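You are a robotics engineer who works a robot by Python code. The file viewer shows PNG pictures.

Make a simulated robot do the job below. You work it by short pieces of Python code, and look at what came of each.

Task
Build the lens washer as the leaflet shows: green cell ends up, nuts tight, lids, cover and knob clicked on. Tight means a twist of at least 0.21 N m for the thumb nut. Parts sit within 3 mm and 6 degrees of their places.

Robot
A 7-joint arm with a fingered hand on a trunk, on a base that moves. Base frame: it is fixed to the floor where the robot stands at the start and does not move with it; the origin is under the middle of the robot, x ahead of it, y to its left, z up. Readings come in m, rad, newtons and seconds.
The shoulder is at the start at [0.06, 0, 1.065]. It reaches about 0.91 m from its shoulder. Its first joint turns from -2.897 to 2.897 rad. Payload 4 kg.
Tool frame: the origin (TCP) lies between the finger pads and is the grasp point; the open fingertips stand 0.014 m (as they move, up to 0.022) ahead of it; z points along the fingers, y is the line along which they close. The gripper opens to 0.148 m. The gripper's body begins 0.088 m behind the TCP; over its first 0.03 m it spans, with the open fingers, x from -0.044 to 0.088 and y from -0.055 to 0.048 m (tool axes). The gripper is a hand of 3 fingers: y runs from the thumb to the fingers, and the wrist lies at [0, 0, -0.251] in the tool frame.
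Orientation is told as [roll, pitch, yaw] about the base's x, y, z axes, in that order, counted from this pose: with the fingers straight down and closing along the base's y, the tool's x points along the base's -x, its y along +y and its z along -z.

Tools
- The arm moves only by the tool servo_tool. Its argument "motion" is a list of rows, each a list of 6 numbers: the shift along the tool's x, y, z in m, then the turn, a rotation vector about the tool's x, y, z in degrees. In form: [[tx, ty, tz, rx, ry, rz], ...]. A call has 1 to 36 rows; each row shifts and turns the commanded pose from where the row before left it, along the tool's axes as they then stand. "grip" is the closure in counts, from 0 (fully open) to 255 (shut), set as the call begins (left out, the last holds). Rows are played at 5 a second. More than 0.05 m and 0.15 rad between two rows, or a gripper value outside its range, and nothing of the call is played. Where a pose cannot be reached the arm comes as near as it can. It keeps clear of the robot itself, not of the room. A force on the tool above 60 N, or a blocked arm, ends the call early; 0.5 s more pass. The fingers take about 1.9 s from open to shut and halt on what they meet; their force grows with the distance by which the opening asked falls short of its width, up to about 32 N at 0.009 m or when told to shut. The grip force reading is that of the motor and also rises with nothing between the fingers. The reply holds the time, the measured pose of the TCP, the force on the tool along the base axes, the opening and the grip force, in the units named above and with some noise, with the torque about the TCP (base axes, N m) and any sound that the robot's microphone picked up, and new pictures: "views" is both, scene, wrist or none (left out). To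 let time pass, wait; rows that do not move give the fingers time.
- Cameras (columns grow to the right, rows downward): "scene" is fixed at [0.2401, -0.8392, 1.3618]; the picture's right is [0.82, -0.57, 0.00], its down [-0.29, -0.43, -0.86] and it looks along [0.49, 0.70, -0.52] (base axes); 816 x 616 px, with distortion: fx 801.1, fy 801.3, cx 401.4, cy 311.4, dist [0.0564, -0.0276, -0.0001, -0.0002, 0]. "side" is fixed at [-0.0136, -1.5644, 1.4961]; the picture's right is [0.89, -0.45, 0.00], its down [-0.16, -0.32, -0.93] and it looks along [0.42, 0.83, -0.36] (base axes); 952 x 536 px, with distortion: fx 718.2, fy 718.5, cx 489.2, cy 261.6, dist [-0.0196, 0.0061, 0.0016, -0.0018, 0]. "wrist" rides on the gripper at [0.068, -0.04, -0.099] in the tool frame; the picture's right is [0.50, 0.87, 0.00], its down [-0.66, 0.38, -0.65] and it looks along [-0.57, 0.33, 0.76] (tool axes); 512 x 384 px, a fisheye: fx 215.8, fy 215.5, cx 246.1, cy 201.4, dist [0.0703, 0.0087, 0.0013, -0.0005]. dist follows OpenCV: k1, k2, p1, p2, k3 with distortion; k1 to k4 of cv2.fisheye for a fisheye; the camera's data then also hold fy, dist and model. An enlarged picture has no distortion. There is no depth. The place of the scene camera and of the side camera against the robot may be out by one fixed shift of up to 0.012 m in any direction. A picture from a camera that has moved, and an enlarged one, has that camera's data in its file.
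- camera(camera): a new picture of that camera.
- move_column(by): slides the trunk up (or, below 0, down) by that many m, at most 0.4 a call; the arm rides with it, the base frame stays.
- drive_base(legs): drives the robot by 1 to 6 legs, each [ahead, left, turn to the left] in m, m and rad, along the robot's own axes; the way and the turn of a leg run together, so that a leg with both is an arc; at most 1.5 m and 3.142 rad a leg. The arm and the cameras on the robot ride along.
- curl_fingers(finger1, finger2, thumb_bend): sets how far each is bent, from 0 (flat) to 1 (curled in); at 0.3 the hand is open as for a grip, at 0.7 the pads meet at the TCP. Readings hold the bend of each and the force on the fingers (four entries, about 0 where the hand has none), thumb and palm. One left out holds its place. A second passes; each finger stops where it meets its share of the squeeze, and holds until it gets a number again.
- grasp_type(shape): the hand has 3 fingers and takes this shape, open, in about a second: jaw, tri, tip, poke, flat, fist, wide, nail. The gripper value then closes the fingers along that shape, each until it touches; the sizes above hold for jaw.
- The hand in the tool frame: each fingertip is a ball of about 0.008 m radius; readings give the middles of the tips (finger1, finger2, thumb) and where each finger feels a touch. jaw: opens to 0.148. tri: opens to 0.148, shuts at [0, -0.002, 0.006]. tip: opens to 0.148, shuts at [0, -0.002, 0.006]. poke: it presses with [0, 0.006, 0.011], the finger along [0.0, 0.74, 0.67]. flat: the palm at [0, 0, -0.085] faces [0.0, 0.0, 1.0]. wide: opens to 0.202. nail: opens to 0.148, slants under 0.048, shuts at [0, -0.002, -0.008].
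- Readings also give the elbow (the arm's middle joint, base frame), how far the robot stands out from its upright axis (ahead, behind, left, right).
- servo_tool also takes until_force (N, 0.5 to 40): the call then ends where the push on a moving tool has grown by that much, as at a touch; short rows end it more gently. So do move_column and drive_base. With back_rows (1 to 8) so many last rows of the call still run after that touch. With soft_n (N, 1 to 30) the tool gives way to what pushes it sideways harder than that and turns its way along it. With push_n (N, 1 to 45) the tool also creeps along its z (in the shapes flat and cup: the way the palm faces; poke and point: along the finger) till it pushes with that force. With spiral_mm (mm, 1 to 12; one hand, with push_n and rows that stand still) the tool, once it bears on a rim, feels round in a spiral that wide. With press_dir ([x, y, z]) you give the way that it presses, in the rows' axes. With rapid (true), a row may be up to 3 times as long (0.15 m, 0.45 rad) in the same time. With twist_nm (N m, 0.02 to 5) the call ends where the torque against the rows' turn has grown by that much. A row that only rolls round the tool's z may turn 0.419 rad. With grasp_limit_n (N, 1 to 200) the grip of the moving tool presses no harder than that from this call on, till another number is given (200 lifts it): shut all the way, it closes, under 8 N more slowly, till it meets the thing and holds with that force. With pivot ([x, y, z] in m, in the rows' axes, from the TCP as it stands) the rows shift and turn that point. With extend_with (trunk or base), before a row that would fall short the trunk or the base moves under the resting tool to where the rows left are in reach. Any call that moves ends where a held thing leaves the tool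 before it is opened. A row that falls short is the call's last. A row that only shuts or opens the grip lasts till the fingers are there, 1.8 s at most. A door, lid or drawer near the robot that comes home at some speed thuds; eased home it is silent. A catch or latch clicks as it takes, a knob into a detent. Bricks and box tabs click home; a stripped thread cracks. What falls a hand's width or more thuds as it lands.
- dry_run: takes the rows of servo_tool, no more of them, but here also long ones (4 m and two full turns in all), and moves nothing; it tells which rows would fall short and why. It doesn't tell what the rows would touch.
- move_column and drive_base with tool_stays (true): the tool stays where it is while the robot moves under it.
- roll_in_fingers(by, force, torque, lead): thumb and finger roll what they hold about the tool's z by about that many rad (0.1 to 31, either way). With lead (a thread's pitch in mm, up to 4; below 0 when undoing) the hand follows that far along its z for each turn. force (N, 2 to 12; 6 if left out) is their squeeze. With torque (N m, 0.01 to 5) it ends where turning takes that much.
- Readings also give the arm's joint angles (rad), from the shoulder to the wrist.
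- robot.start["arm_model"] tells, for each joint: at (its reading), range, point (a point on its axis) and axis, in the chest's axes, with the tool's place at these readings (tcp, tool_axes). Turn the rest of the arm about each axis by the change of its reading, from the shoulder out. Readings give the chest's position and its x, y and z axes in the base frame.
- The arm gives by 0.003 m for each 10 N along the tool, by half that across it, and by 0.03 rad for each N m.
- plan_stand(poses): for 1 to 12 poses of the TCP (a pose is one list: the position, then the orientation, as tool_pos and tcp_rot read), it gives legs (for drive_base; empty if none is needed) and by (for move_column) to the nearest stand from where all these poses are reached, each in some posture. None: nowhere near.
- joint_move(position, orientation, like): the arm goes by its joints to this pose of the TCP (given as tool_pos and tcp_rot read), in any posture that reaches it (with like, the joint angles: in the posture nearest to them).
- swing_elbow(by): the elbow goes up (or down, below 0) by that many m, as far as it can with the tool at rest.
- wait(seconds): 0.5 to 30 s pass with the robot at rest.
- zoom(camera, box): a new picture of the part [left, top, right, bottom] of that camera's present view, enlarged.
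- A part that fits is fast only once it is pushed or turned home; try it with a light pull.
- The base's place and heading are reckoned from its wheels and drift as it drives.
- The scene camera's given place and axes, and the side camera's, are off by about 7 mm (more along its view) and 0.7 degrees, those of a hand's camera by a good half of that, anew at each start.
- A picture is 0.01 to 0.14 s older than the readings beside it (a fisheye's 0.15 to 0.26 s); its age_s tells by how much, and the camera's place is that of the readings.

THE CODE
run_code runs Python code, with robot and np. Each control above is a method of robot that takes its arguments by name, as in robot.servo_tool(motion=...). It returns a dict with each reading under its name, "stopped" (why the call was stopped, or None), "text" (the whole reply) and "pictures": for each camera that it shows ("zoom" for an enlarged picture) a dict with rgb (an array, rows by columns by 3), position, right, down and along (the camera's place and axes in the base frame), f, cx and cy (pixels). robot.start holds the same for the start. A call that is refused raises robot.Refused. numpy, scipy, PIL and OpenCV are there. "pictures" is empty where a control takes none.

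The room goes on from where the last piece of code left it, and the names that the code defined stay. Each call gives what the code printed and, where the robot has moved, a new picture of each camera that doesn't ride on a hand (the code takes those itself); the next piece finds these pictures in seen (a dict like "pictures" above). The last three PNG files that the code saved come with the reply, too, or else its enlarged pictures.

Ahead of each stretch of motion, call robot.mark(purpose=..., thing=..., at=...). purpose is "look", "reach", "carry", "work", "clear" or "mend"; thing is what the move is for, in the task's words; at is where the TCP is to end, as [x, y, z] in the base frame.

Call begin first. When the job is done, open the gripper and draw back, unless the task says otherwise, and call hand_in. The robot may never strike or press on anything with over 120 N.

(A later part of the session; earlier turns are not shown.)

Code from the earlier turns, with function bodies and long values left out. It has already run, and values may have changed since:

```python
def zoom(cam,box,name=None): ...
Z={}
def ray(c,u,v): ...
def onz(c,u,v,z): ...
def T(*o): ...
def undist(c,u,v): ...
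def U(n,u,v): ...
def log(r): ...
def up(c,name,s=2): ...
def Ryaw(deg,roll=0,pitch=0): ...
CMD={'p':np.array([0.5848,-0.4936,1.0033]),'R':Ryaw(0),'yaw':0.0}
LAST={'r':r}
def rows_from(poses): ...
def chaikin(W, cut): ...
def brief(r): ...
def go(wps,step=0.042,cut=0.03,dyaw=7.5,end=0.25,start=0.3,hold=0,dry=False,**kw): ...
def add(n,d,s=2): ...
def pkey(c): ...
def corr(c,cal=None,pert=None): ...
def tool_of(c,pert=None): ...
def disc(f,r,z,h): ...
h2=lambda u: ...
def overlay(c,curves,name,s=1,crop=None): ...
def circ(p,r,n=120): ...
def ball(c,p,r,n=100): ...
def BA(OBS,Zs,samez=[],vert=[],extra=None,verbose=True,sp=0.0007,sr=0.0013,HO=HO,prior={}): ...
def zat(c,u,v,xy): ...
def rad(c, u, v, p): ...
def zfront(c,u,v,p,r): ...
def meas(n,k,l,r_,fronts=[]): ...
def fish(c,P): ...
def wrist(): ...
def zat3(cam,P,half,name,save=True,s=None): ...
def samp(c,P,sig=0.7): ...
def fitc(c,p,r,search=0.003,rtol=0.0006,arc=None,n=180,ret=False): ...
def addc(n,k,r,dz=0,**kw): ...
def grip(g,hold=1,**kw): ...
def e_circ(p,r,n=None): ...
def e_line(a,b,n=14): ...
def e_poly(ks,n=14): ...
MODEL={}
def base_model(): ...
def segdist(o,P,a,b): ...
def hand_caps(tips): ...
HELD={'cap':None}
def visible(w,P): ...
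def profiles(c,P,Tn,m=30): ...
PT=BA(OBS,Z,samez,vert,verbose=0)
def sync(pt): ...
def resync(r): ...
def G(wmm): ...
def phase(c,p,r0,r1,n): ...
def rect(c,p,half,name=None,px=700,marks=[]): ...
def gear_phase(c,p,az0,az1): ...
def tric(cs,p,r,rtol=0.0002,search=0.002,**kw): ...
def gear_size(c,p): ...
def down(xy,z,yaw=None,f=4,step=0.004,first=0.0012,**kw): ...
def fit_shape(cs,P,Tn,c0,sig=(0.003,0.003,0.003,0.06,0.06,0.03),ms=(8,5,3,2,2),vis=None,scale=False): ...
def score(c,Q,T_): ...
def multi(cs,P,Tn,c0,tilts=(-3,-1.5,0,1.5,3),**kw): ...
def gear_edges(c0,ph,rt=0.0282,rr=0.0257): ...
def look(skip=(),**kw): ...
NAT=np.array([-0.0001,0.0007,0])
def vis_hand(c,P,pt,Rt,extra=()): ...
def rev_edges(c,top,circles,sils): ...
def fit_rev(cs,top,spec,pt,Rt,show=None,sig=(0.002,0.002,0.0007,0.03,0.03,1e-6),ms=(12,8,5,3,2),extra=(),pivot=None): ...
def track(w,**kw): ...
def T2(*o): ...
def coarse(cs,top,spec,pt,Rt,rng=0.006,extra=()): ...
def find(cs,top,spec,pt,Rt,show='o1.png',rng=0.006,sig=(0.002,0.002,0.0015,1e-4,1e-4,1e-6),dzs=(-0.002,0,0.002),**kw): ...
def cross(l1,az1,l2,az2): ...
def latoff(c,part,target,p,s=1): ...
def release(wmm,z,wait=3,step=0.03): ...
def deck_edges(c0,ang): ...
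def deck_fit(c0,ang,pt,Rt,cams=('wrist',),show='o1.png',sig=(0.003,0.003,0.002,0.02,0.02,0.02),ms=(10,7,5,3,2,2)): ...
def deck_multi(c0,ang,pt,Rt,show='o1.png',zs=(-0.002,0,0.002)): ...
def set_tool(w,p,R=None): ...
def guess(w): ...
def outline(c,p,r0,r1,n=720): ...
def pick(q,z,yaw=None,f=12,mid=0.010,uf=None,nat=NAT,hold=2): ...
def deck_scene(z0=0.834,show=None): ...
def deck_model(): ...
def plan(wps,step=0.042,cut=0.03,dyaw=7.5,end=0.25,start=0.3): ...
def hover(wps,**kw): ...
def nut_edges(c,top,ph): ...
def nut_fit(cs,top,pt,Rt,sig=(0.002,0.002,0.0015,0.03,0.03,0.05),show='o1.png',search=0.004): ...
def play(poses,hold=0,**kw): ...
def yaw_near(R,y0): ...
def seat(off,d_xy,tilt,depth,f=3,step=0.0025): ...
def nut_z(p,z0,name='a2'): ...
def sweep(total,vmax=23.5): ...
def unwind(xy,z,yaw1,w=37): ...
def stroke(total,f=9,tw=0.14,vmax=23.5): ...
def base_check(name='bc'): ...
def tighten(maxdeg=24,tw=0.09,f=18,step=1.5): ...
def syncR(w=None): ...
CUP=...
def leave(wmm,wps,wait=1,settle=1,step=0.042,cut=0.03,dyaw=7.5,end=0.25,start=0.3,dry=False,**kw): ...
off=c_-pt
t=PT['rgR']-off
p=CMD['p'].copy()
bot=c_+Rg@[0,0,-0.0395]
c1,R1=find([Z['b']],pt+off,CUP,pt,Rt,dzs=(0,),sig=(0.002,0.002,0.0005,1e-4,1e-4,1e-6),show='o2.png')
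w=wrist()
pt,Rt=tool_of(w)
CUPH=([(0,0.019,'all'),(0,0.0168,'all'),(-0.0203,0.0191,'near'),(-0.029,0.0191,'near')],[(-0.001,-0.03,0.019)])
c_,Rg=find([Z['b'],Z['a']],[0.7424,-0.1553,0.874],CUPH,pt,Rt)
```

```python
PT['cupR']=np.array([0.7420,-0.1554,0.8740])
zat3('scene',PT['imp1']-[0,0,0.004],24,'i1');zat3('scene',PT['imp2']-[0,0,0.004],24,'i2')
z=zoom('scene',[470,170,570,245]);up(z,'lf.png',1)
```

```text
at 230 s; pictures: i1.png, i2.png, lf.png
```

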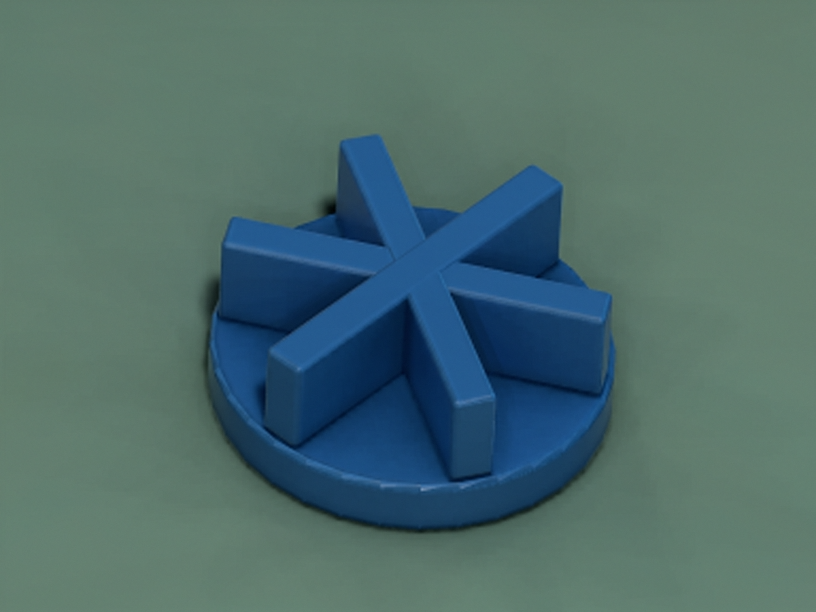

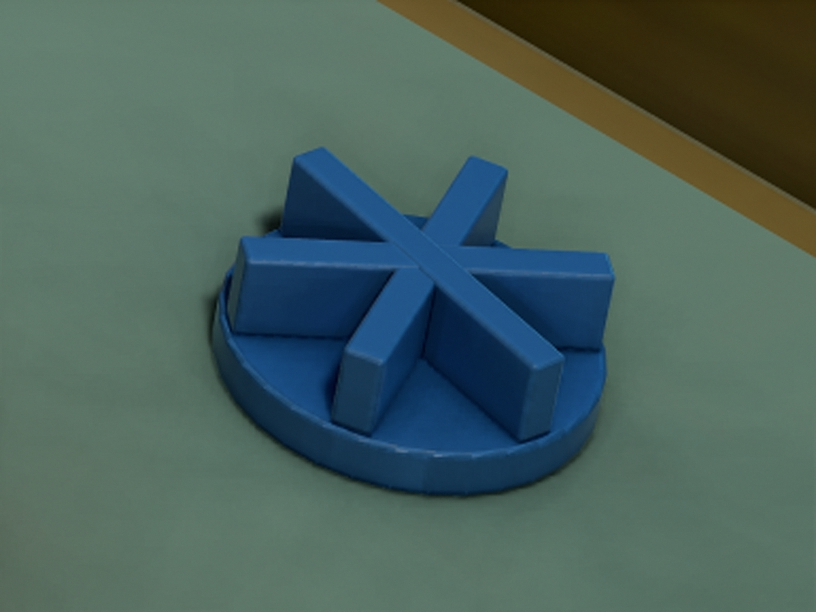

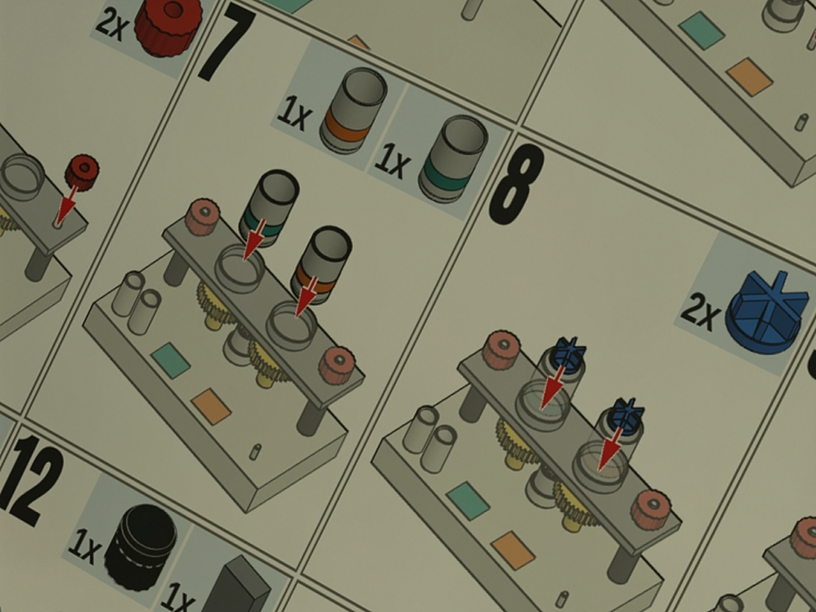

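```python
for nm,pts in (('i1',[(361,138),(546,174),(609,305),(475,402),(286,361),(229,230)]),('i2',[(308,152),(489,162),(612,264),(546,362),(365,354),(243,251)])):
    P=np.array([onz(Z[nm],u,v,0.7768) for u,v in pts]);c=P.mean(0);a=np.degrees(np.arctan2(*(P-c)[:,[1,0]].T))
    print(nm,c,np.round(np.linalg.norm(P-c,axis=1)*1000,1),np.round(a,1),np.round(a%60,1))
    PT[{'i1':'imp1','i2':'imp2'}[nm]]=c
c=PT['imp1'];print('disc top',zfront(Z['i1'],420,487,c,0.0138),'bottom',zfront(Z['i1'],420,526,c,0.0138), 'rad',rad(Z['i1'],210,350,c),rad(Z['i1'],614,365,c))
```

```text
i1 [ 0.6464 -0.355   0.7768] [12.8 12.9 12.9 13.  12.8 12.8] [  69.2   10.2  -50.1 -111.2 -170.4  129.7] [ 9.2 10.2  9.9  8.8  9.6  9.7]
i2 [ 0.8573 -0.4079  0.7768] [12.9 12.8 13.  12.7 12.8 13. ] [  81.5   21.6  -37.6  -98.6 -157.9  143.1] [21.5 21.6 22.4 21.4 22.1 23.1]
disc top 0.7703798903588402 bottom 0.7669135021202677 rad 0.013478228327555505 -0.01334905753251015
at 230 s; pictures: none, as the robot has not moved
```

```python
for k in ('rgL','rgR'): MODEL.pop(k,None)
sync([0.7422,-0.1562,0.8760]);p=CMD['p'].copy()
robot.mark(purpose='clear',thing='orange cup',at=[p[0],p[1],0.912])
release(48,0.912,wait=1)
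q=PT['imp1']
robot.mark(purpose='reach',thing='impeller',at=[q[0],q[1],0.786])
hover([[p[0]-0.005,p[1]-0.01,0.918,-88],[q[0],q[1],0.90,-80.4],[q[0],q[1],0.807,-80.4]],grip=G(37))
w=wrist();guess(w);pt,Rt=tool_of(w)
zat3('wrist',q-[0,0,0.004],42,'b');zat3('scene',q+[0,0,0.01],50,'a')
IMP=([(-0.0064,0.0135,'near'),(-0.0099,0.0135,'near')],[])
def imp_edges(top,a0):
    P=[];T=[]
    for k in range(6):
        a=np.radians(a0+60*k);d=np.array([np.cos(a),np.sin(a),0]);n=np.array([-d[1],d[0],0])
        for s in (-1,1):
            for t_ in np.linspace(0.004,0.012,9): P.append(top+t_*d+s*0.0014*n);T.append(d)
        for s in (-0.0008,0,0.0008): P.append(top+0.013*d+s*n);T.append(n)
    return np.array(P),np.array(T)
c_,Rg=find([Z['b']],q,IMP,pt,Rt,dzs=(0,),sig=(0.002,0.002,0.0003,1e-4,1e-4,1e-6))
P,T=imp_edges(c_,9.6);c2,R2,Q=fit_shape([Z['b']],P,T,c_,sig=(0.002,0.002,0.0003,1e-4,1e-4,0.05));overlay(Z['b'],[(Q,(255,0,0))],'b.png',2);print((c2-pt)*1000)
```

```text
t 232.2 pos [0.7423, -0.1546, 0.9106] err [ 0.1  1.6 -1.4] rot [  0.17  -0.06 -87.78] F [0.4, 0.2, 0.0] T [0.02, -0.02, 0.01] w 0.0475 ff 0.1 [0.1, 0.0, 0.0, 0.0, 0.0, 0.1] stop None
    ["joints allow a turn about the tool's z of: [3.84, -4.014]"]
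t 235.3 pos [0.648, -0.3553, 0.8053] err [ 1.6 -0.3 -1.7] rot [  0.11   0.   -79.98] F [-0.3, -1.4, -0.6] T [0.01, -0.02, -0.02] w 0.0354 ff 0.2 [0.1, 0.0, 0.2, 0.0, 0.1, 0.0] stop None
    ["joints allow a turn about the tool's z of: [4.712, -3.491]"]
W43 cam-tool minus cmd [-0.2 -0.4 -2.3] [-0.9 -0.9  7.3]
     dz 0 [-0.38  1.31 -0.03] score 0.551
   shape: shift [ 0.01 -0.01 -0.03] rot deg [0. 0. 0.] scale -0.0000 inl 0.92
   found [ 0.646  -0.3537  0.7767] vs start [-0.37  1.3  -0.06] vs tool [ -1.04   1.63 -29.45]
   shape: shift [ 0.12 -0.2   0.01] rot deg [ 0.    0.   -0.18] scale 0.0000 inl 0.90
[ -0.9251   1.4307 -29.4466]
at 235 s; pictures: scene, side, a.png, o1.png, b.png
```

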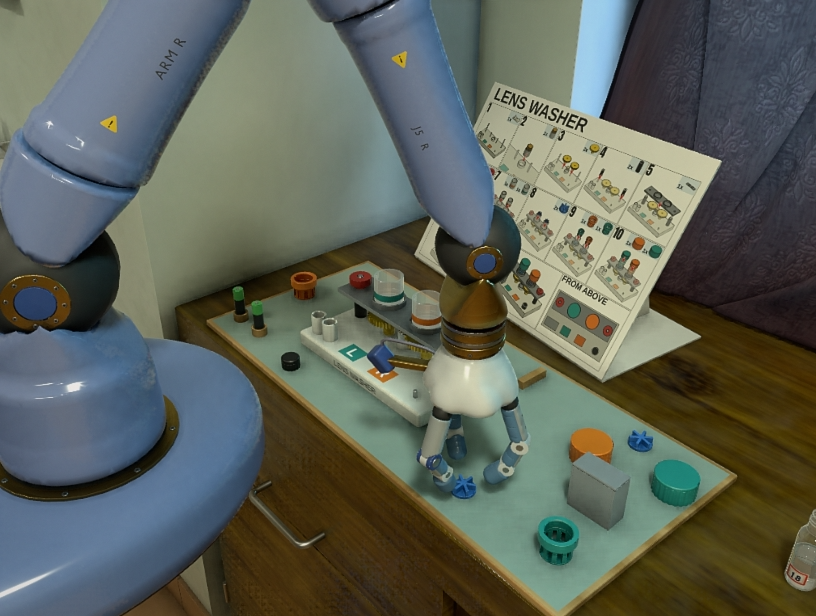

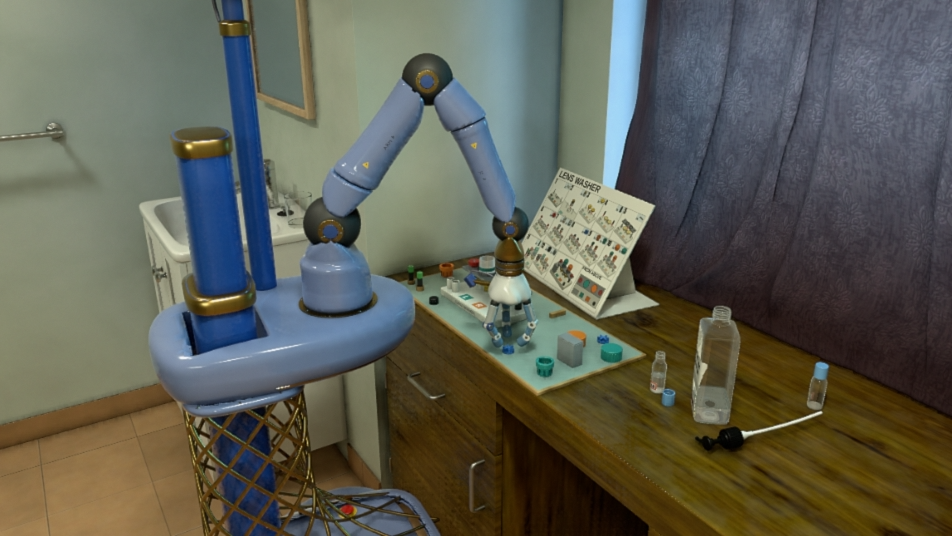

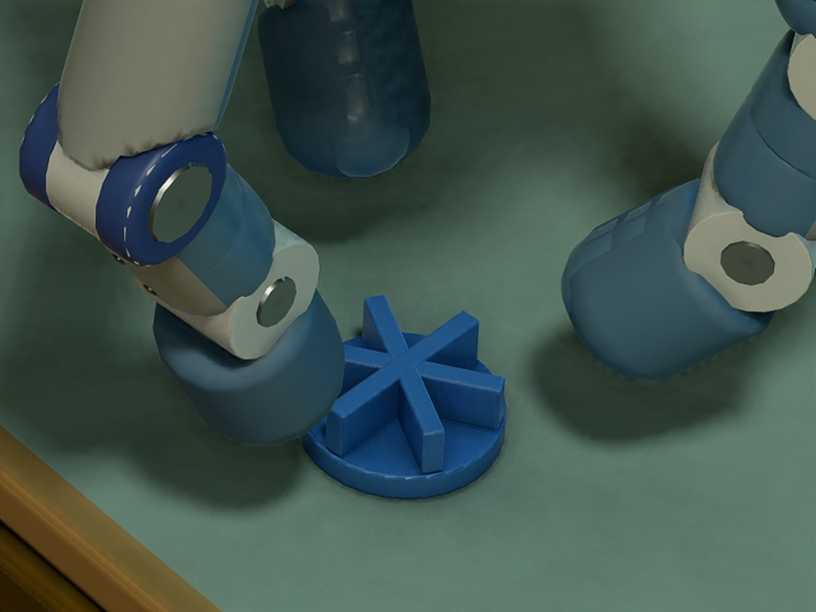

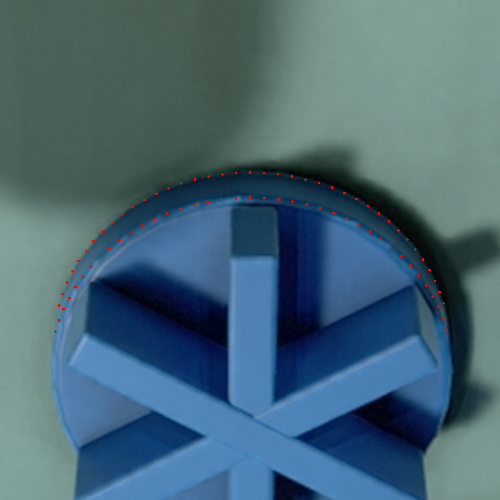

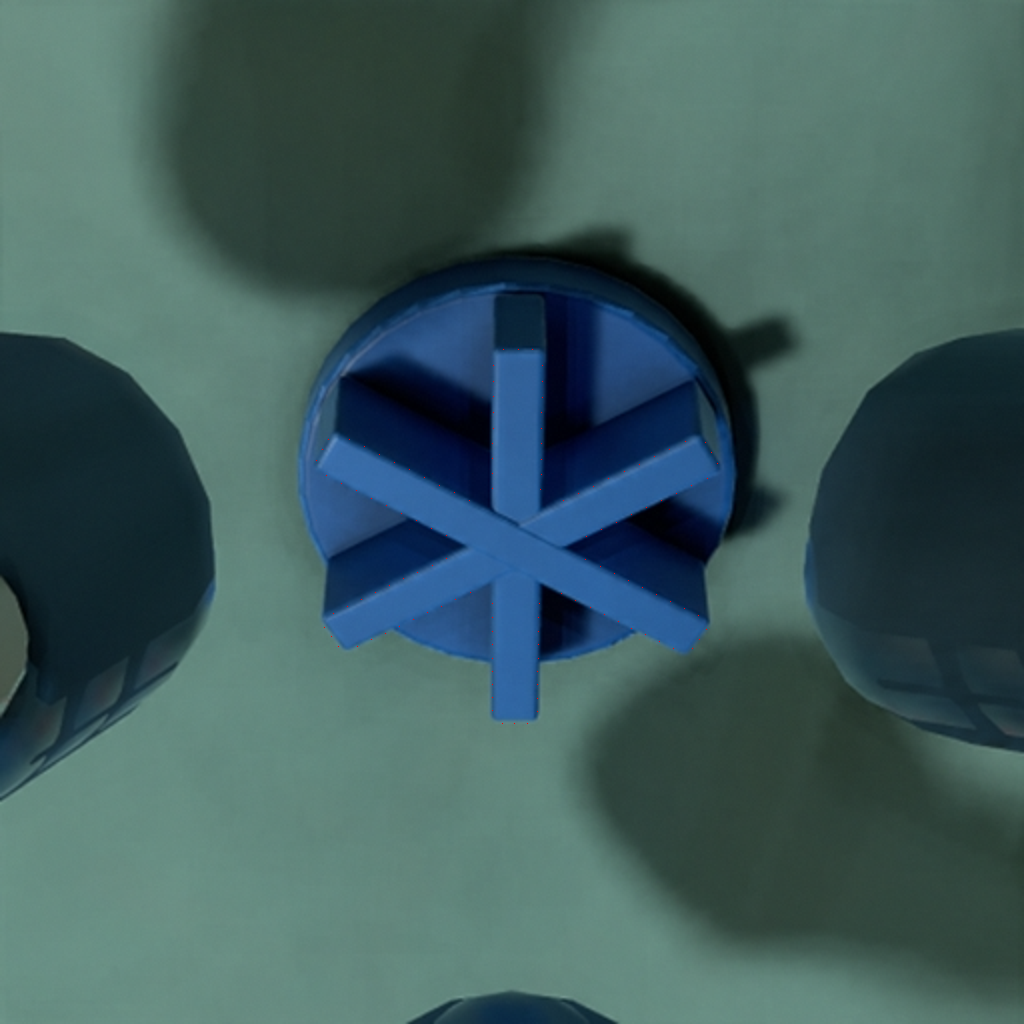

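```python
q=c2.copy();sync(q-(c2-pt));t=q-Ryaw(CMD['yaw'])@NAT
t[:2]=CMD['p'][:2]+0.85*(t[:2]-CMD['p'][:2])
r=go([[t[0],t[1],CMD['p'][2]-0.006,-80.4],[t[0],t[1],0.7835,-80.4]],step=0.004,cut=0.003,end=0.5,start=0.8,until_force=2)
if r['stopped']: CMD['p'][2]=r['tool_pos'][2]+0.001
print(r['fingertips'])
w=wrist();guess(w);pt,Rt=tool_of(w)
zat3('wrist',q-[0,0,0.004],55,'b');zat3('scene',q+[0,0,0.005],40,'a')
P,T=imp_edges(q,9.5);c2,R2,Q=fit_shape([Z['b']],P,T,q,sig=(0.002,0.002,0.002,1e-4,1e-4,0.05));print((c2-pt)*1000,pt)
```

```text
t 237.4 pos [0.6459, -0.3544, 0.7852] err [ 0.2 -0.2  1.7] rot [  0.11   0.   -79.98] F [0.5, -0.9, 0.9] T [-0.06, 0.03, 0.01] w 0.0358 ff 0.1 [0.0, 0.1, 0.0, 0.0, 1.0, 0.0] stop stopped in row 7: the force on the tool changed by as much as was asked; the commanded pose now lies on the row's line, as far along as the tool got
    ['touch: [-, -, [0.0002, -0.0285, 0.0152]]', "joints allow a turn about the tool's z of: [4.712, -3.491]", "stopped in row 7: the force on the tool changed by as much as was asked; the commanded pose now lies on the row's line, as far along as the tool got"]
[[0.0232, 0.0128, 0.0061], [-0.0227, 0.0132, 0.0062], [-0.0005, -0.0269, 0.006]]
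W44 cam-tool minus cmd [-1.4  1.  -1.3] [1.9 0.2 7.2]
   shape: shift [ 0.27 -0.03  1.48] rot deg [ 0.    0.   -0.17] scale 0.0000 inl 0.97
[ 1.3474 -0.1883 -8.0032] [ 0.6451 -0.3538  0.7862]
at 237 s; pictures: scene, side, b.png, a.png
```

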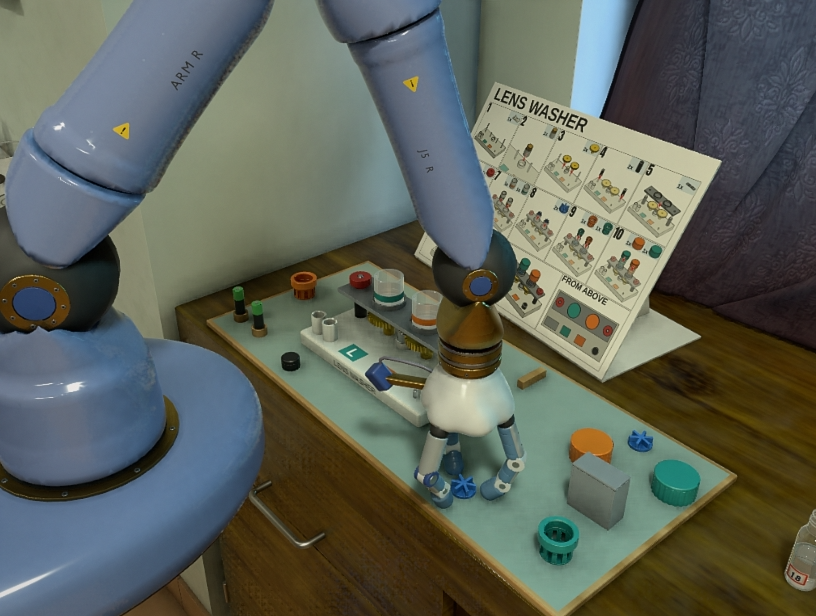

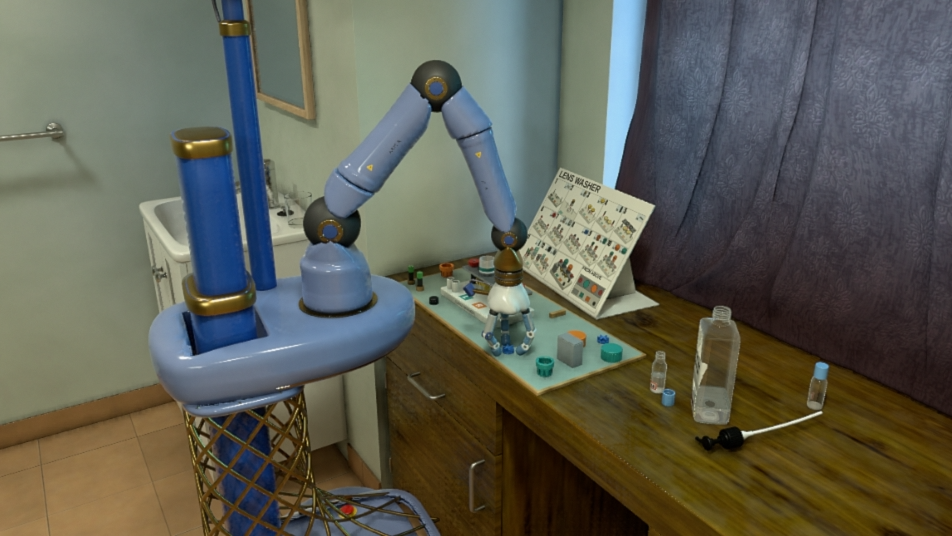

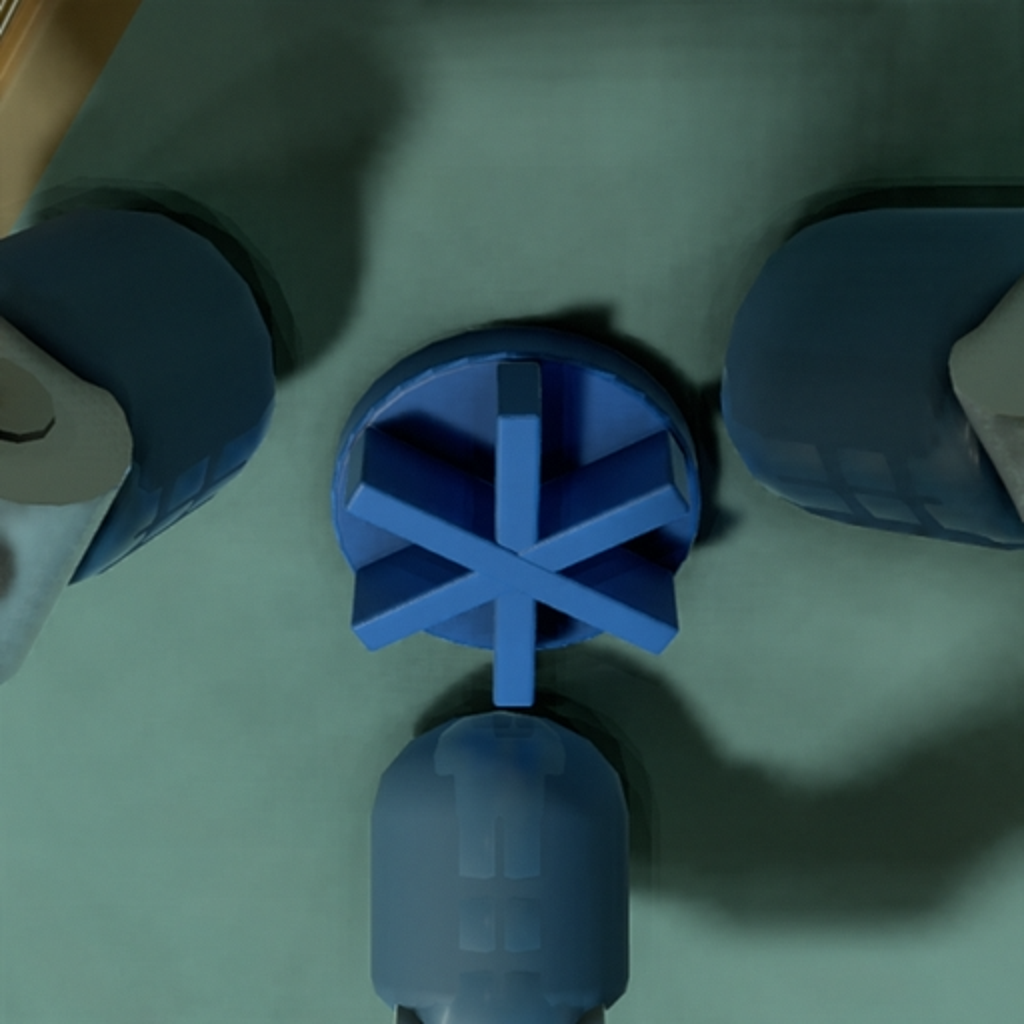

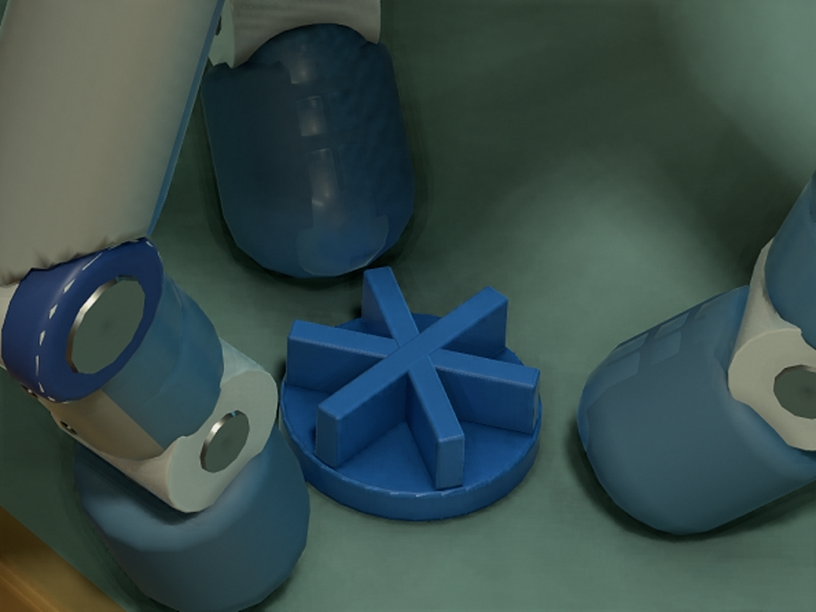

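```python
r=play([(CMD['p']+[0,0,0.0005],CMD['R'])],hold=4,grip=255,grasp_limit_n=6)
print(r['fingertips'])
w=wrist();guess(w);pt,Rt=tool_of(w)
zat3('wrist',q-[0,0,0.004],55,'b');zat3('scene',q+[0,0,0.005],40,'a')
P,T=imp_edges(c2,9.5);c3,R3,Q=fit_shape([Z['b']],P,T,c2,sig=(0.002,0.002,0.002,0.03,0.03,0.1));print((c3-pt)*1000,pt)
```

```text
t 239.2 pos [0.6461, -0.3543, 0.7855] err [ 0.4 -0.1 -1.2] rot [  0.11   0.   -79.98] F [-0.8, -0.8, -0.5] T [0.01, 0.01, 0.0] w 0.0228 ff 5.9 [5.3, 5.3, 0.0, 0.0, 5.0, 0.0] stop None
    ['mean force: [-0.11, 0.11, 0.35]', 'touch: [[0.0105, 0.006, 0.0056], [-0.0122, 0.0052, 0.0061], [0.0003, -0.0129, 0.0058]]', "joints allow a turn about the tool's z of: [4.712, -3.491]"]
[[0.0158, 0.0096, 0.0056], [-0.0168, 0.009, 0.0056], [0.0, -0.0179, 0.0058]]
W45 cam-tool minus cmd [-1.3  1.2 -1.5] [ 2.1 -0.5  7. ]
   shape: shift [-1.42  0.29  1.13] rot deg [ 0.63 -0.33 -0.82] scale 0.0000 inl 0.94
[-0.2438 -0.0458 -7.1895] [ 0.6453 -0.3536  0.7865]
at 239 s; pictures: scene, side, b.png, a.png
```

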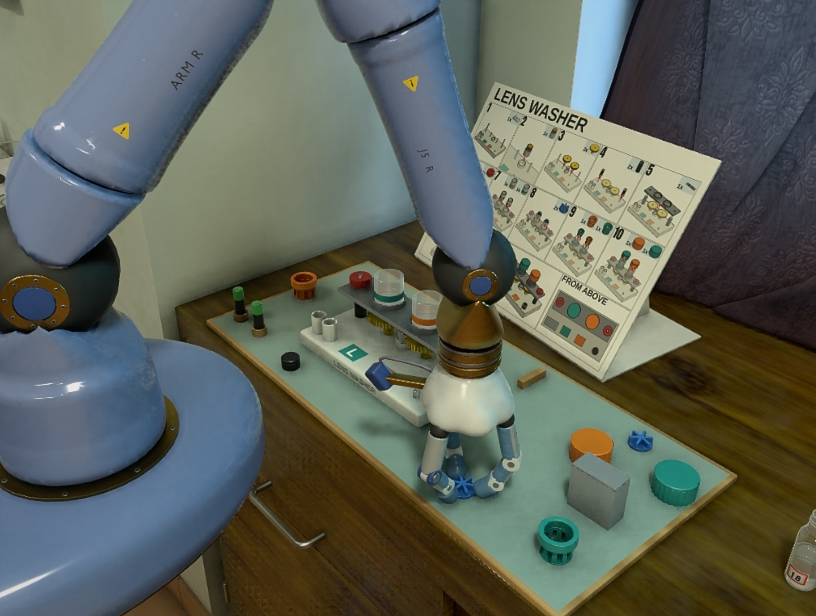

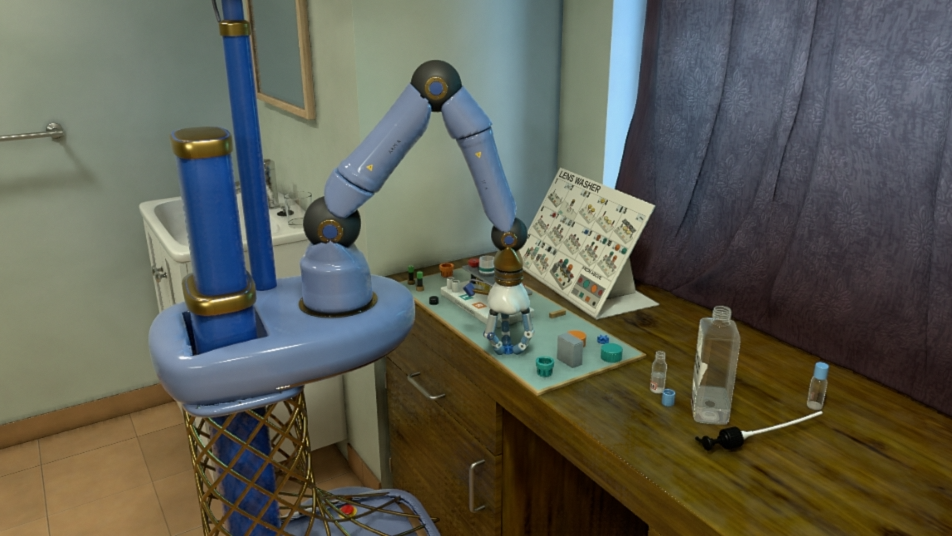

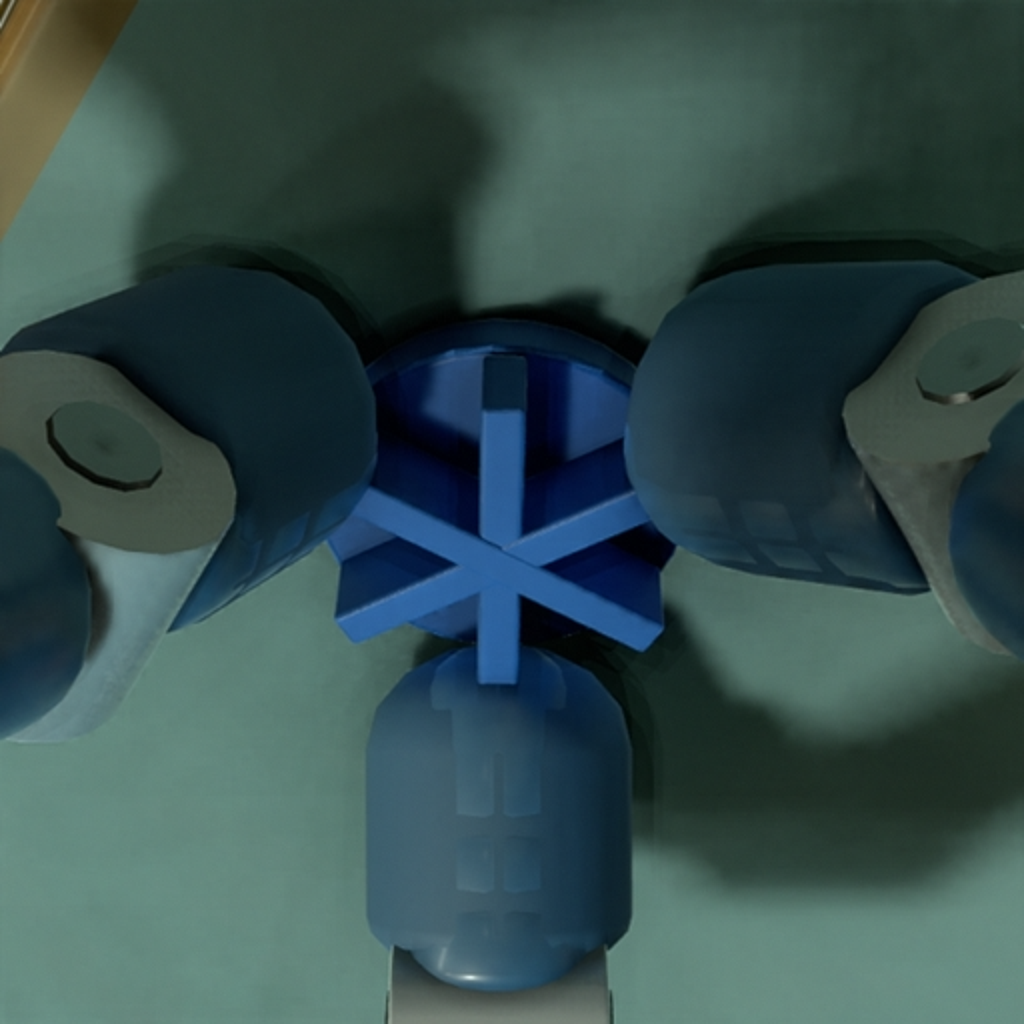

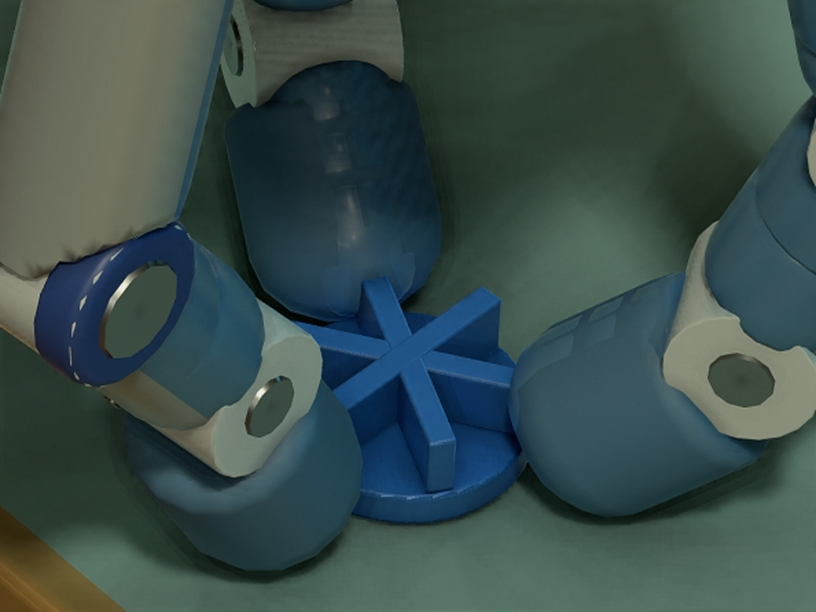

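```python
off=c3-pt;HELD['cap']=(np.array([0,0,0.008]),np.array([0,0,0.018]),0.016)
t=PT['cupL']-off;p=CMD['p'].copy();sync([0.6457,-0.354,0.786]);p=CMD['p'].copy()
robot.mark(purpose='carry',thing='impeller',at=[t[0],t[1],0.892])
hover([[p[0],p[1],0.89,-80.4],[p[0]+0.03,p[1]+0.09,0.918,-80.4],[t[0],t[1],0.918,-80.4],[t[0],t[1],0.897,-80.4]],start=0.2)
w=wrist();track(w);pt,Rt=tool_of(w)
print(LAST['r']['fingertips'])
zat3('wrist',pt+[0,0,-0.02],65,'b');zat3('scene',PT['cupL']+[0,0,0.0],40,'a')
P,T=imp_edges(pt+off,8.7);c3,R3,Q=fit_shape([Z['b']],P,T,pt+off,sig=(0.002,0.002,0.001,0.03,0.03,0.1));print((c3-pt)*1000,pt,(c3-PT['cupL'])*1000)
print(fitc(Z['b'],PT['cupL'],0.019,0.003,0.0002))
```

```text
t 242.8 pos [0.7334, -0.0815, 0.8964] err [-0.7 -0.1 -0.6] rot [  0.11   0.   -79.98] F [-0.2, 0.5, 0.2] T [0.01, 0.02, 0.02] w 0.023 ff 5.7 [4.9, 5.2, 0.0, 0.0, 4.9, 0.0] stop None
    ['touch: [[0.0107, 0.0062, 0.0057], [-0.0115, 0.0062, 0.0046], [0.0006, -0.0135, 0.0067]]', "joints allow a turn about the tool's z of: [3.665, -4.014]"]
W46 cam-tool minus cmd [-1.8 -0.5 -0.6] [1.6 0.2 6.5]
track ['R 46/56', 'L 52/56', 'well1 36/48', 'well2 46/48', 'endL 13/16', 'efL 16/16', 'ebL 14/16', 'ebR 2/9'] 
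   tool [ 0.7326 -0.0815  0.8973] minus cmd [-1.55 -0.16  0.31] rot [1.  0.6 1.5] pert [ 0.   0.3  0.8 -0.3 -1.4  1.6]
[[0.0158, 0.0092, 0.0057], [-0.0156, 0.009, 0.0052], [0.0, -0.0179, 0.0058]]
   shape: shift [0.   0.4  0.27] rot deg [-0.52 -0.28  0.79] scale 0.0000 inl 0.94
[-0.2399  0.3495 -6.9229] [ 0.7326 -0.0815  0.8973] [-1.5452  0.2394 16.585 ]
(array([ 0.7341, -0.0822,  0.8738]), np.float64(0.01910288127297478), np.float64(0.5))
at 243 s; pictures: scene, side, b.png, a.png
```

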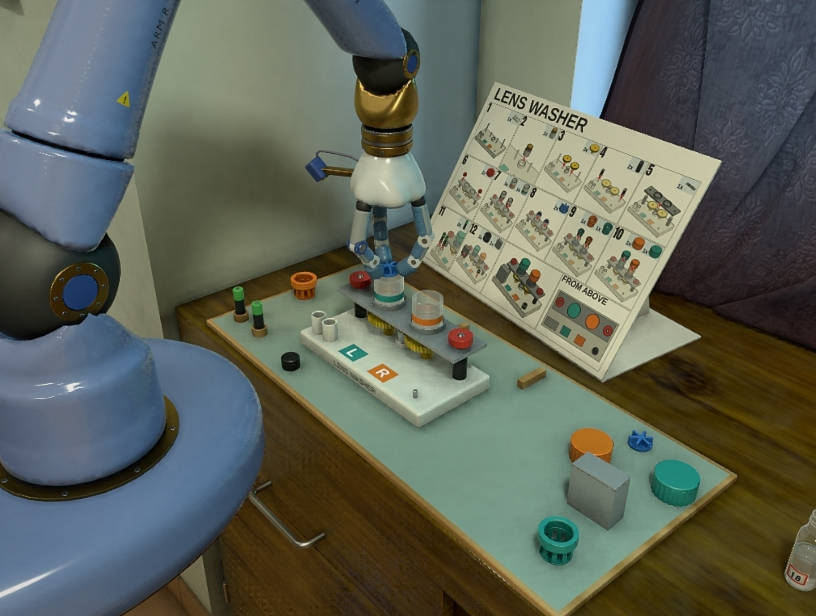

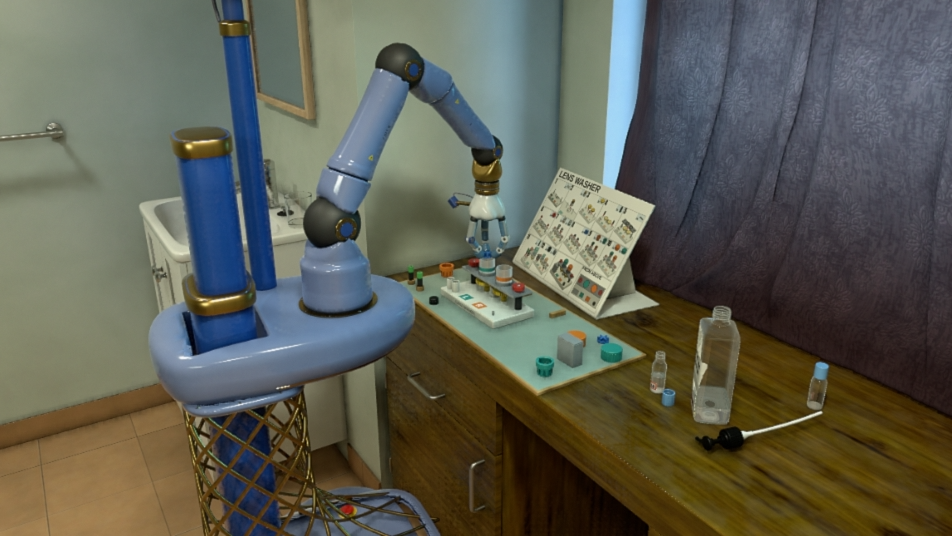

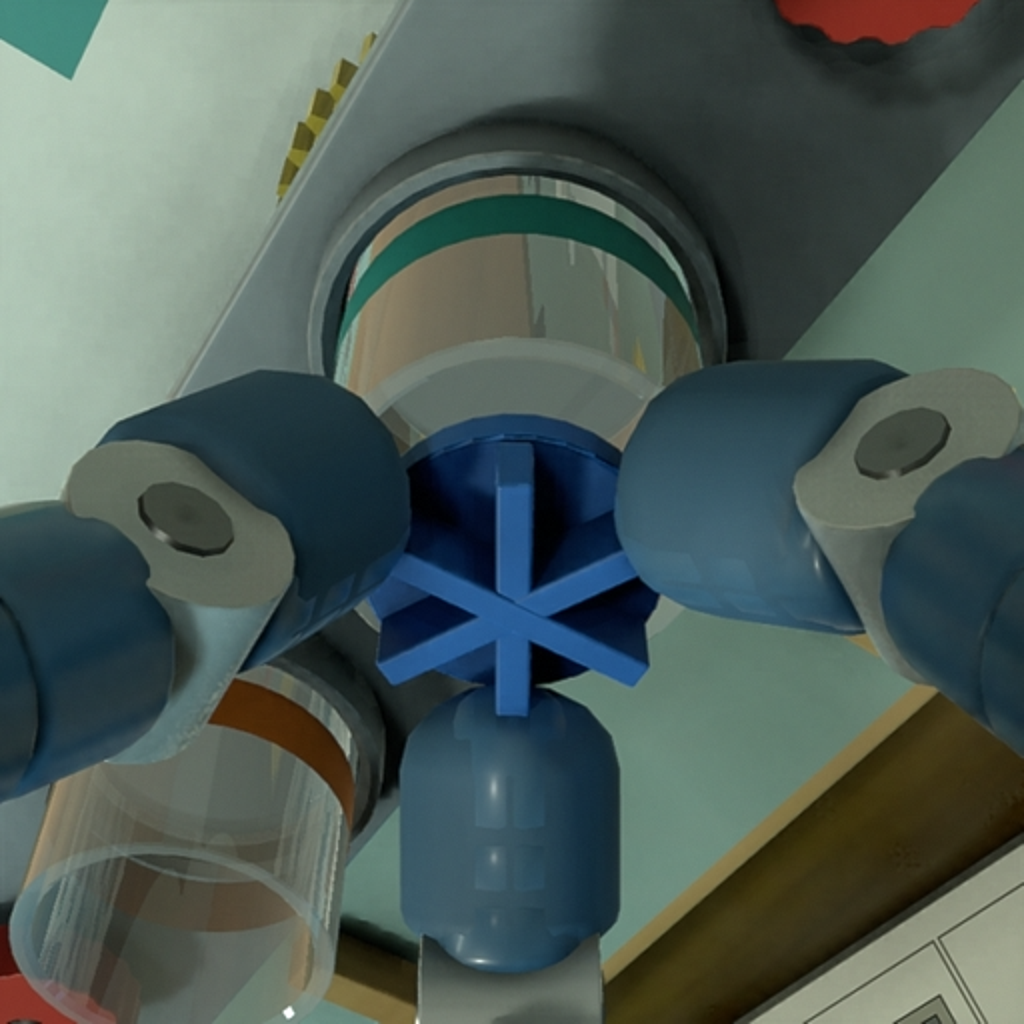

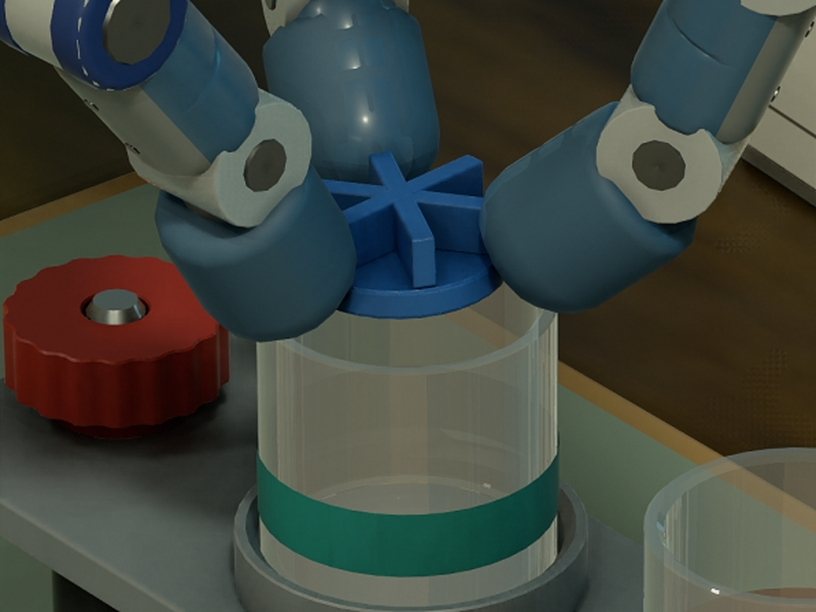

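```python
r=down([CMD['p'][0]+0.0009,CMD['p'][1]-0.0002],CMD['p'][2]-0.0075,f=2,step=0.003)
w=wrist();guess(w);pt,Rt=tool_of(w)
zat3('wrist',pt+[0,0,-0.02],65,'b');zat3('scene',PT['cupL']+[0,0,0.0],40,'a')
```

```text
t 244.2 pos [0.735, -0.0809, 0.8918] err [-0.   0.7  2.3] rot [  0.11   0.   -79.98] F [0.7, -0.5, 1.5] T [-0.02, -0.01, 0.01] w 0.0233 ff 6.3 [6.2, 5.3, 0.0, 0.1, 5.0, 0.0] stop stopped in row 4: the force on the tool changed by as much as was asked; the commanded pose now lies on the row's line, as far along as the tool got
    ['touch: [[0.0122, 0.0057, 0.0074], [-0.0123, 0.0069, 0.0058], [0.0, -0.0126, 0.0047]]', "joints allow a turn about the tool's z of: [3.665, -4.014]", "stopped in row 4: the force on the tool changed by as much as was asked; the commanded pose now lies on the row's line, as far along as the tool got"]
W47 cam-tool minus cmd [-1.6  0.1 -0.2] [ 0.3 -1.9  7.1]
at 244 s; pictures: scene, side, b.png, a.png
```

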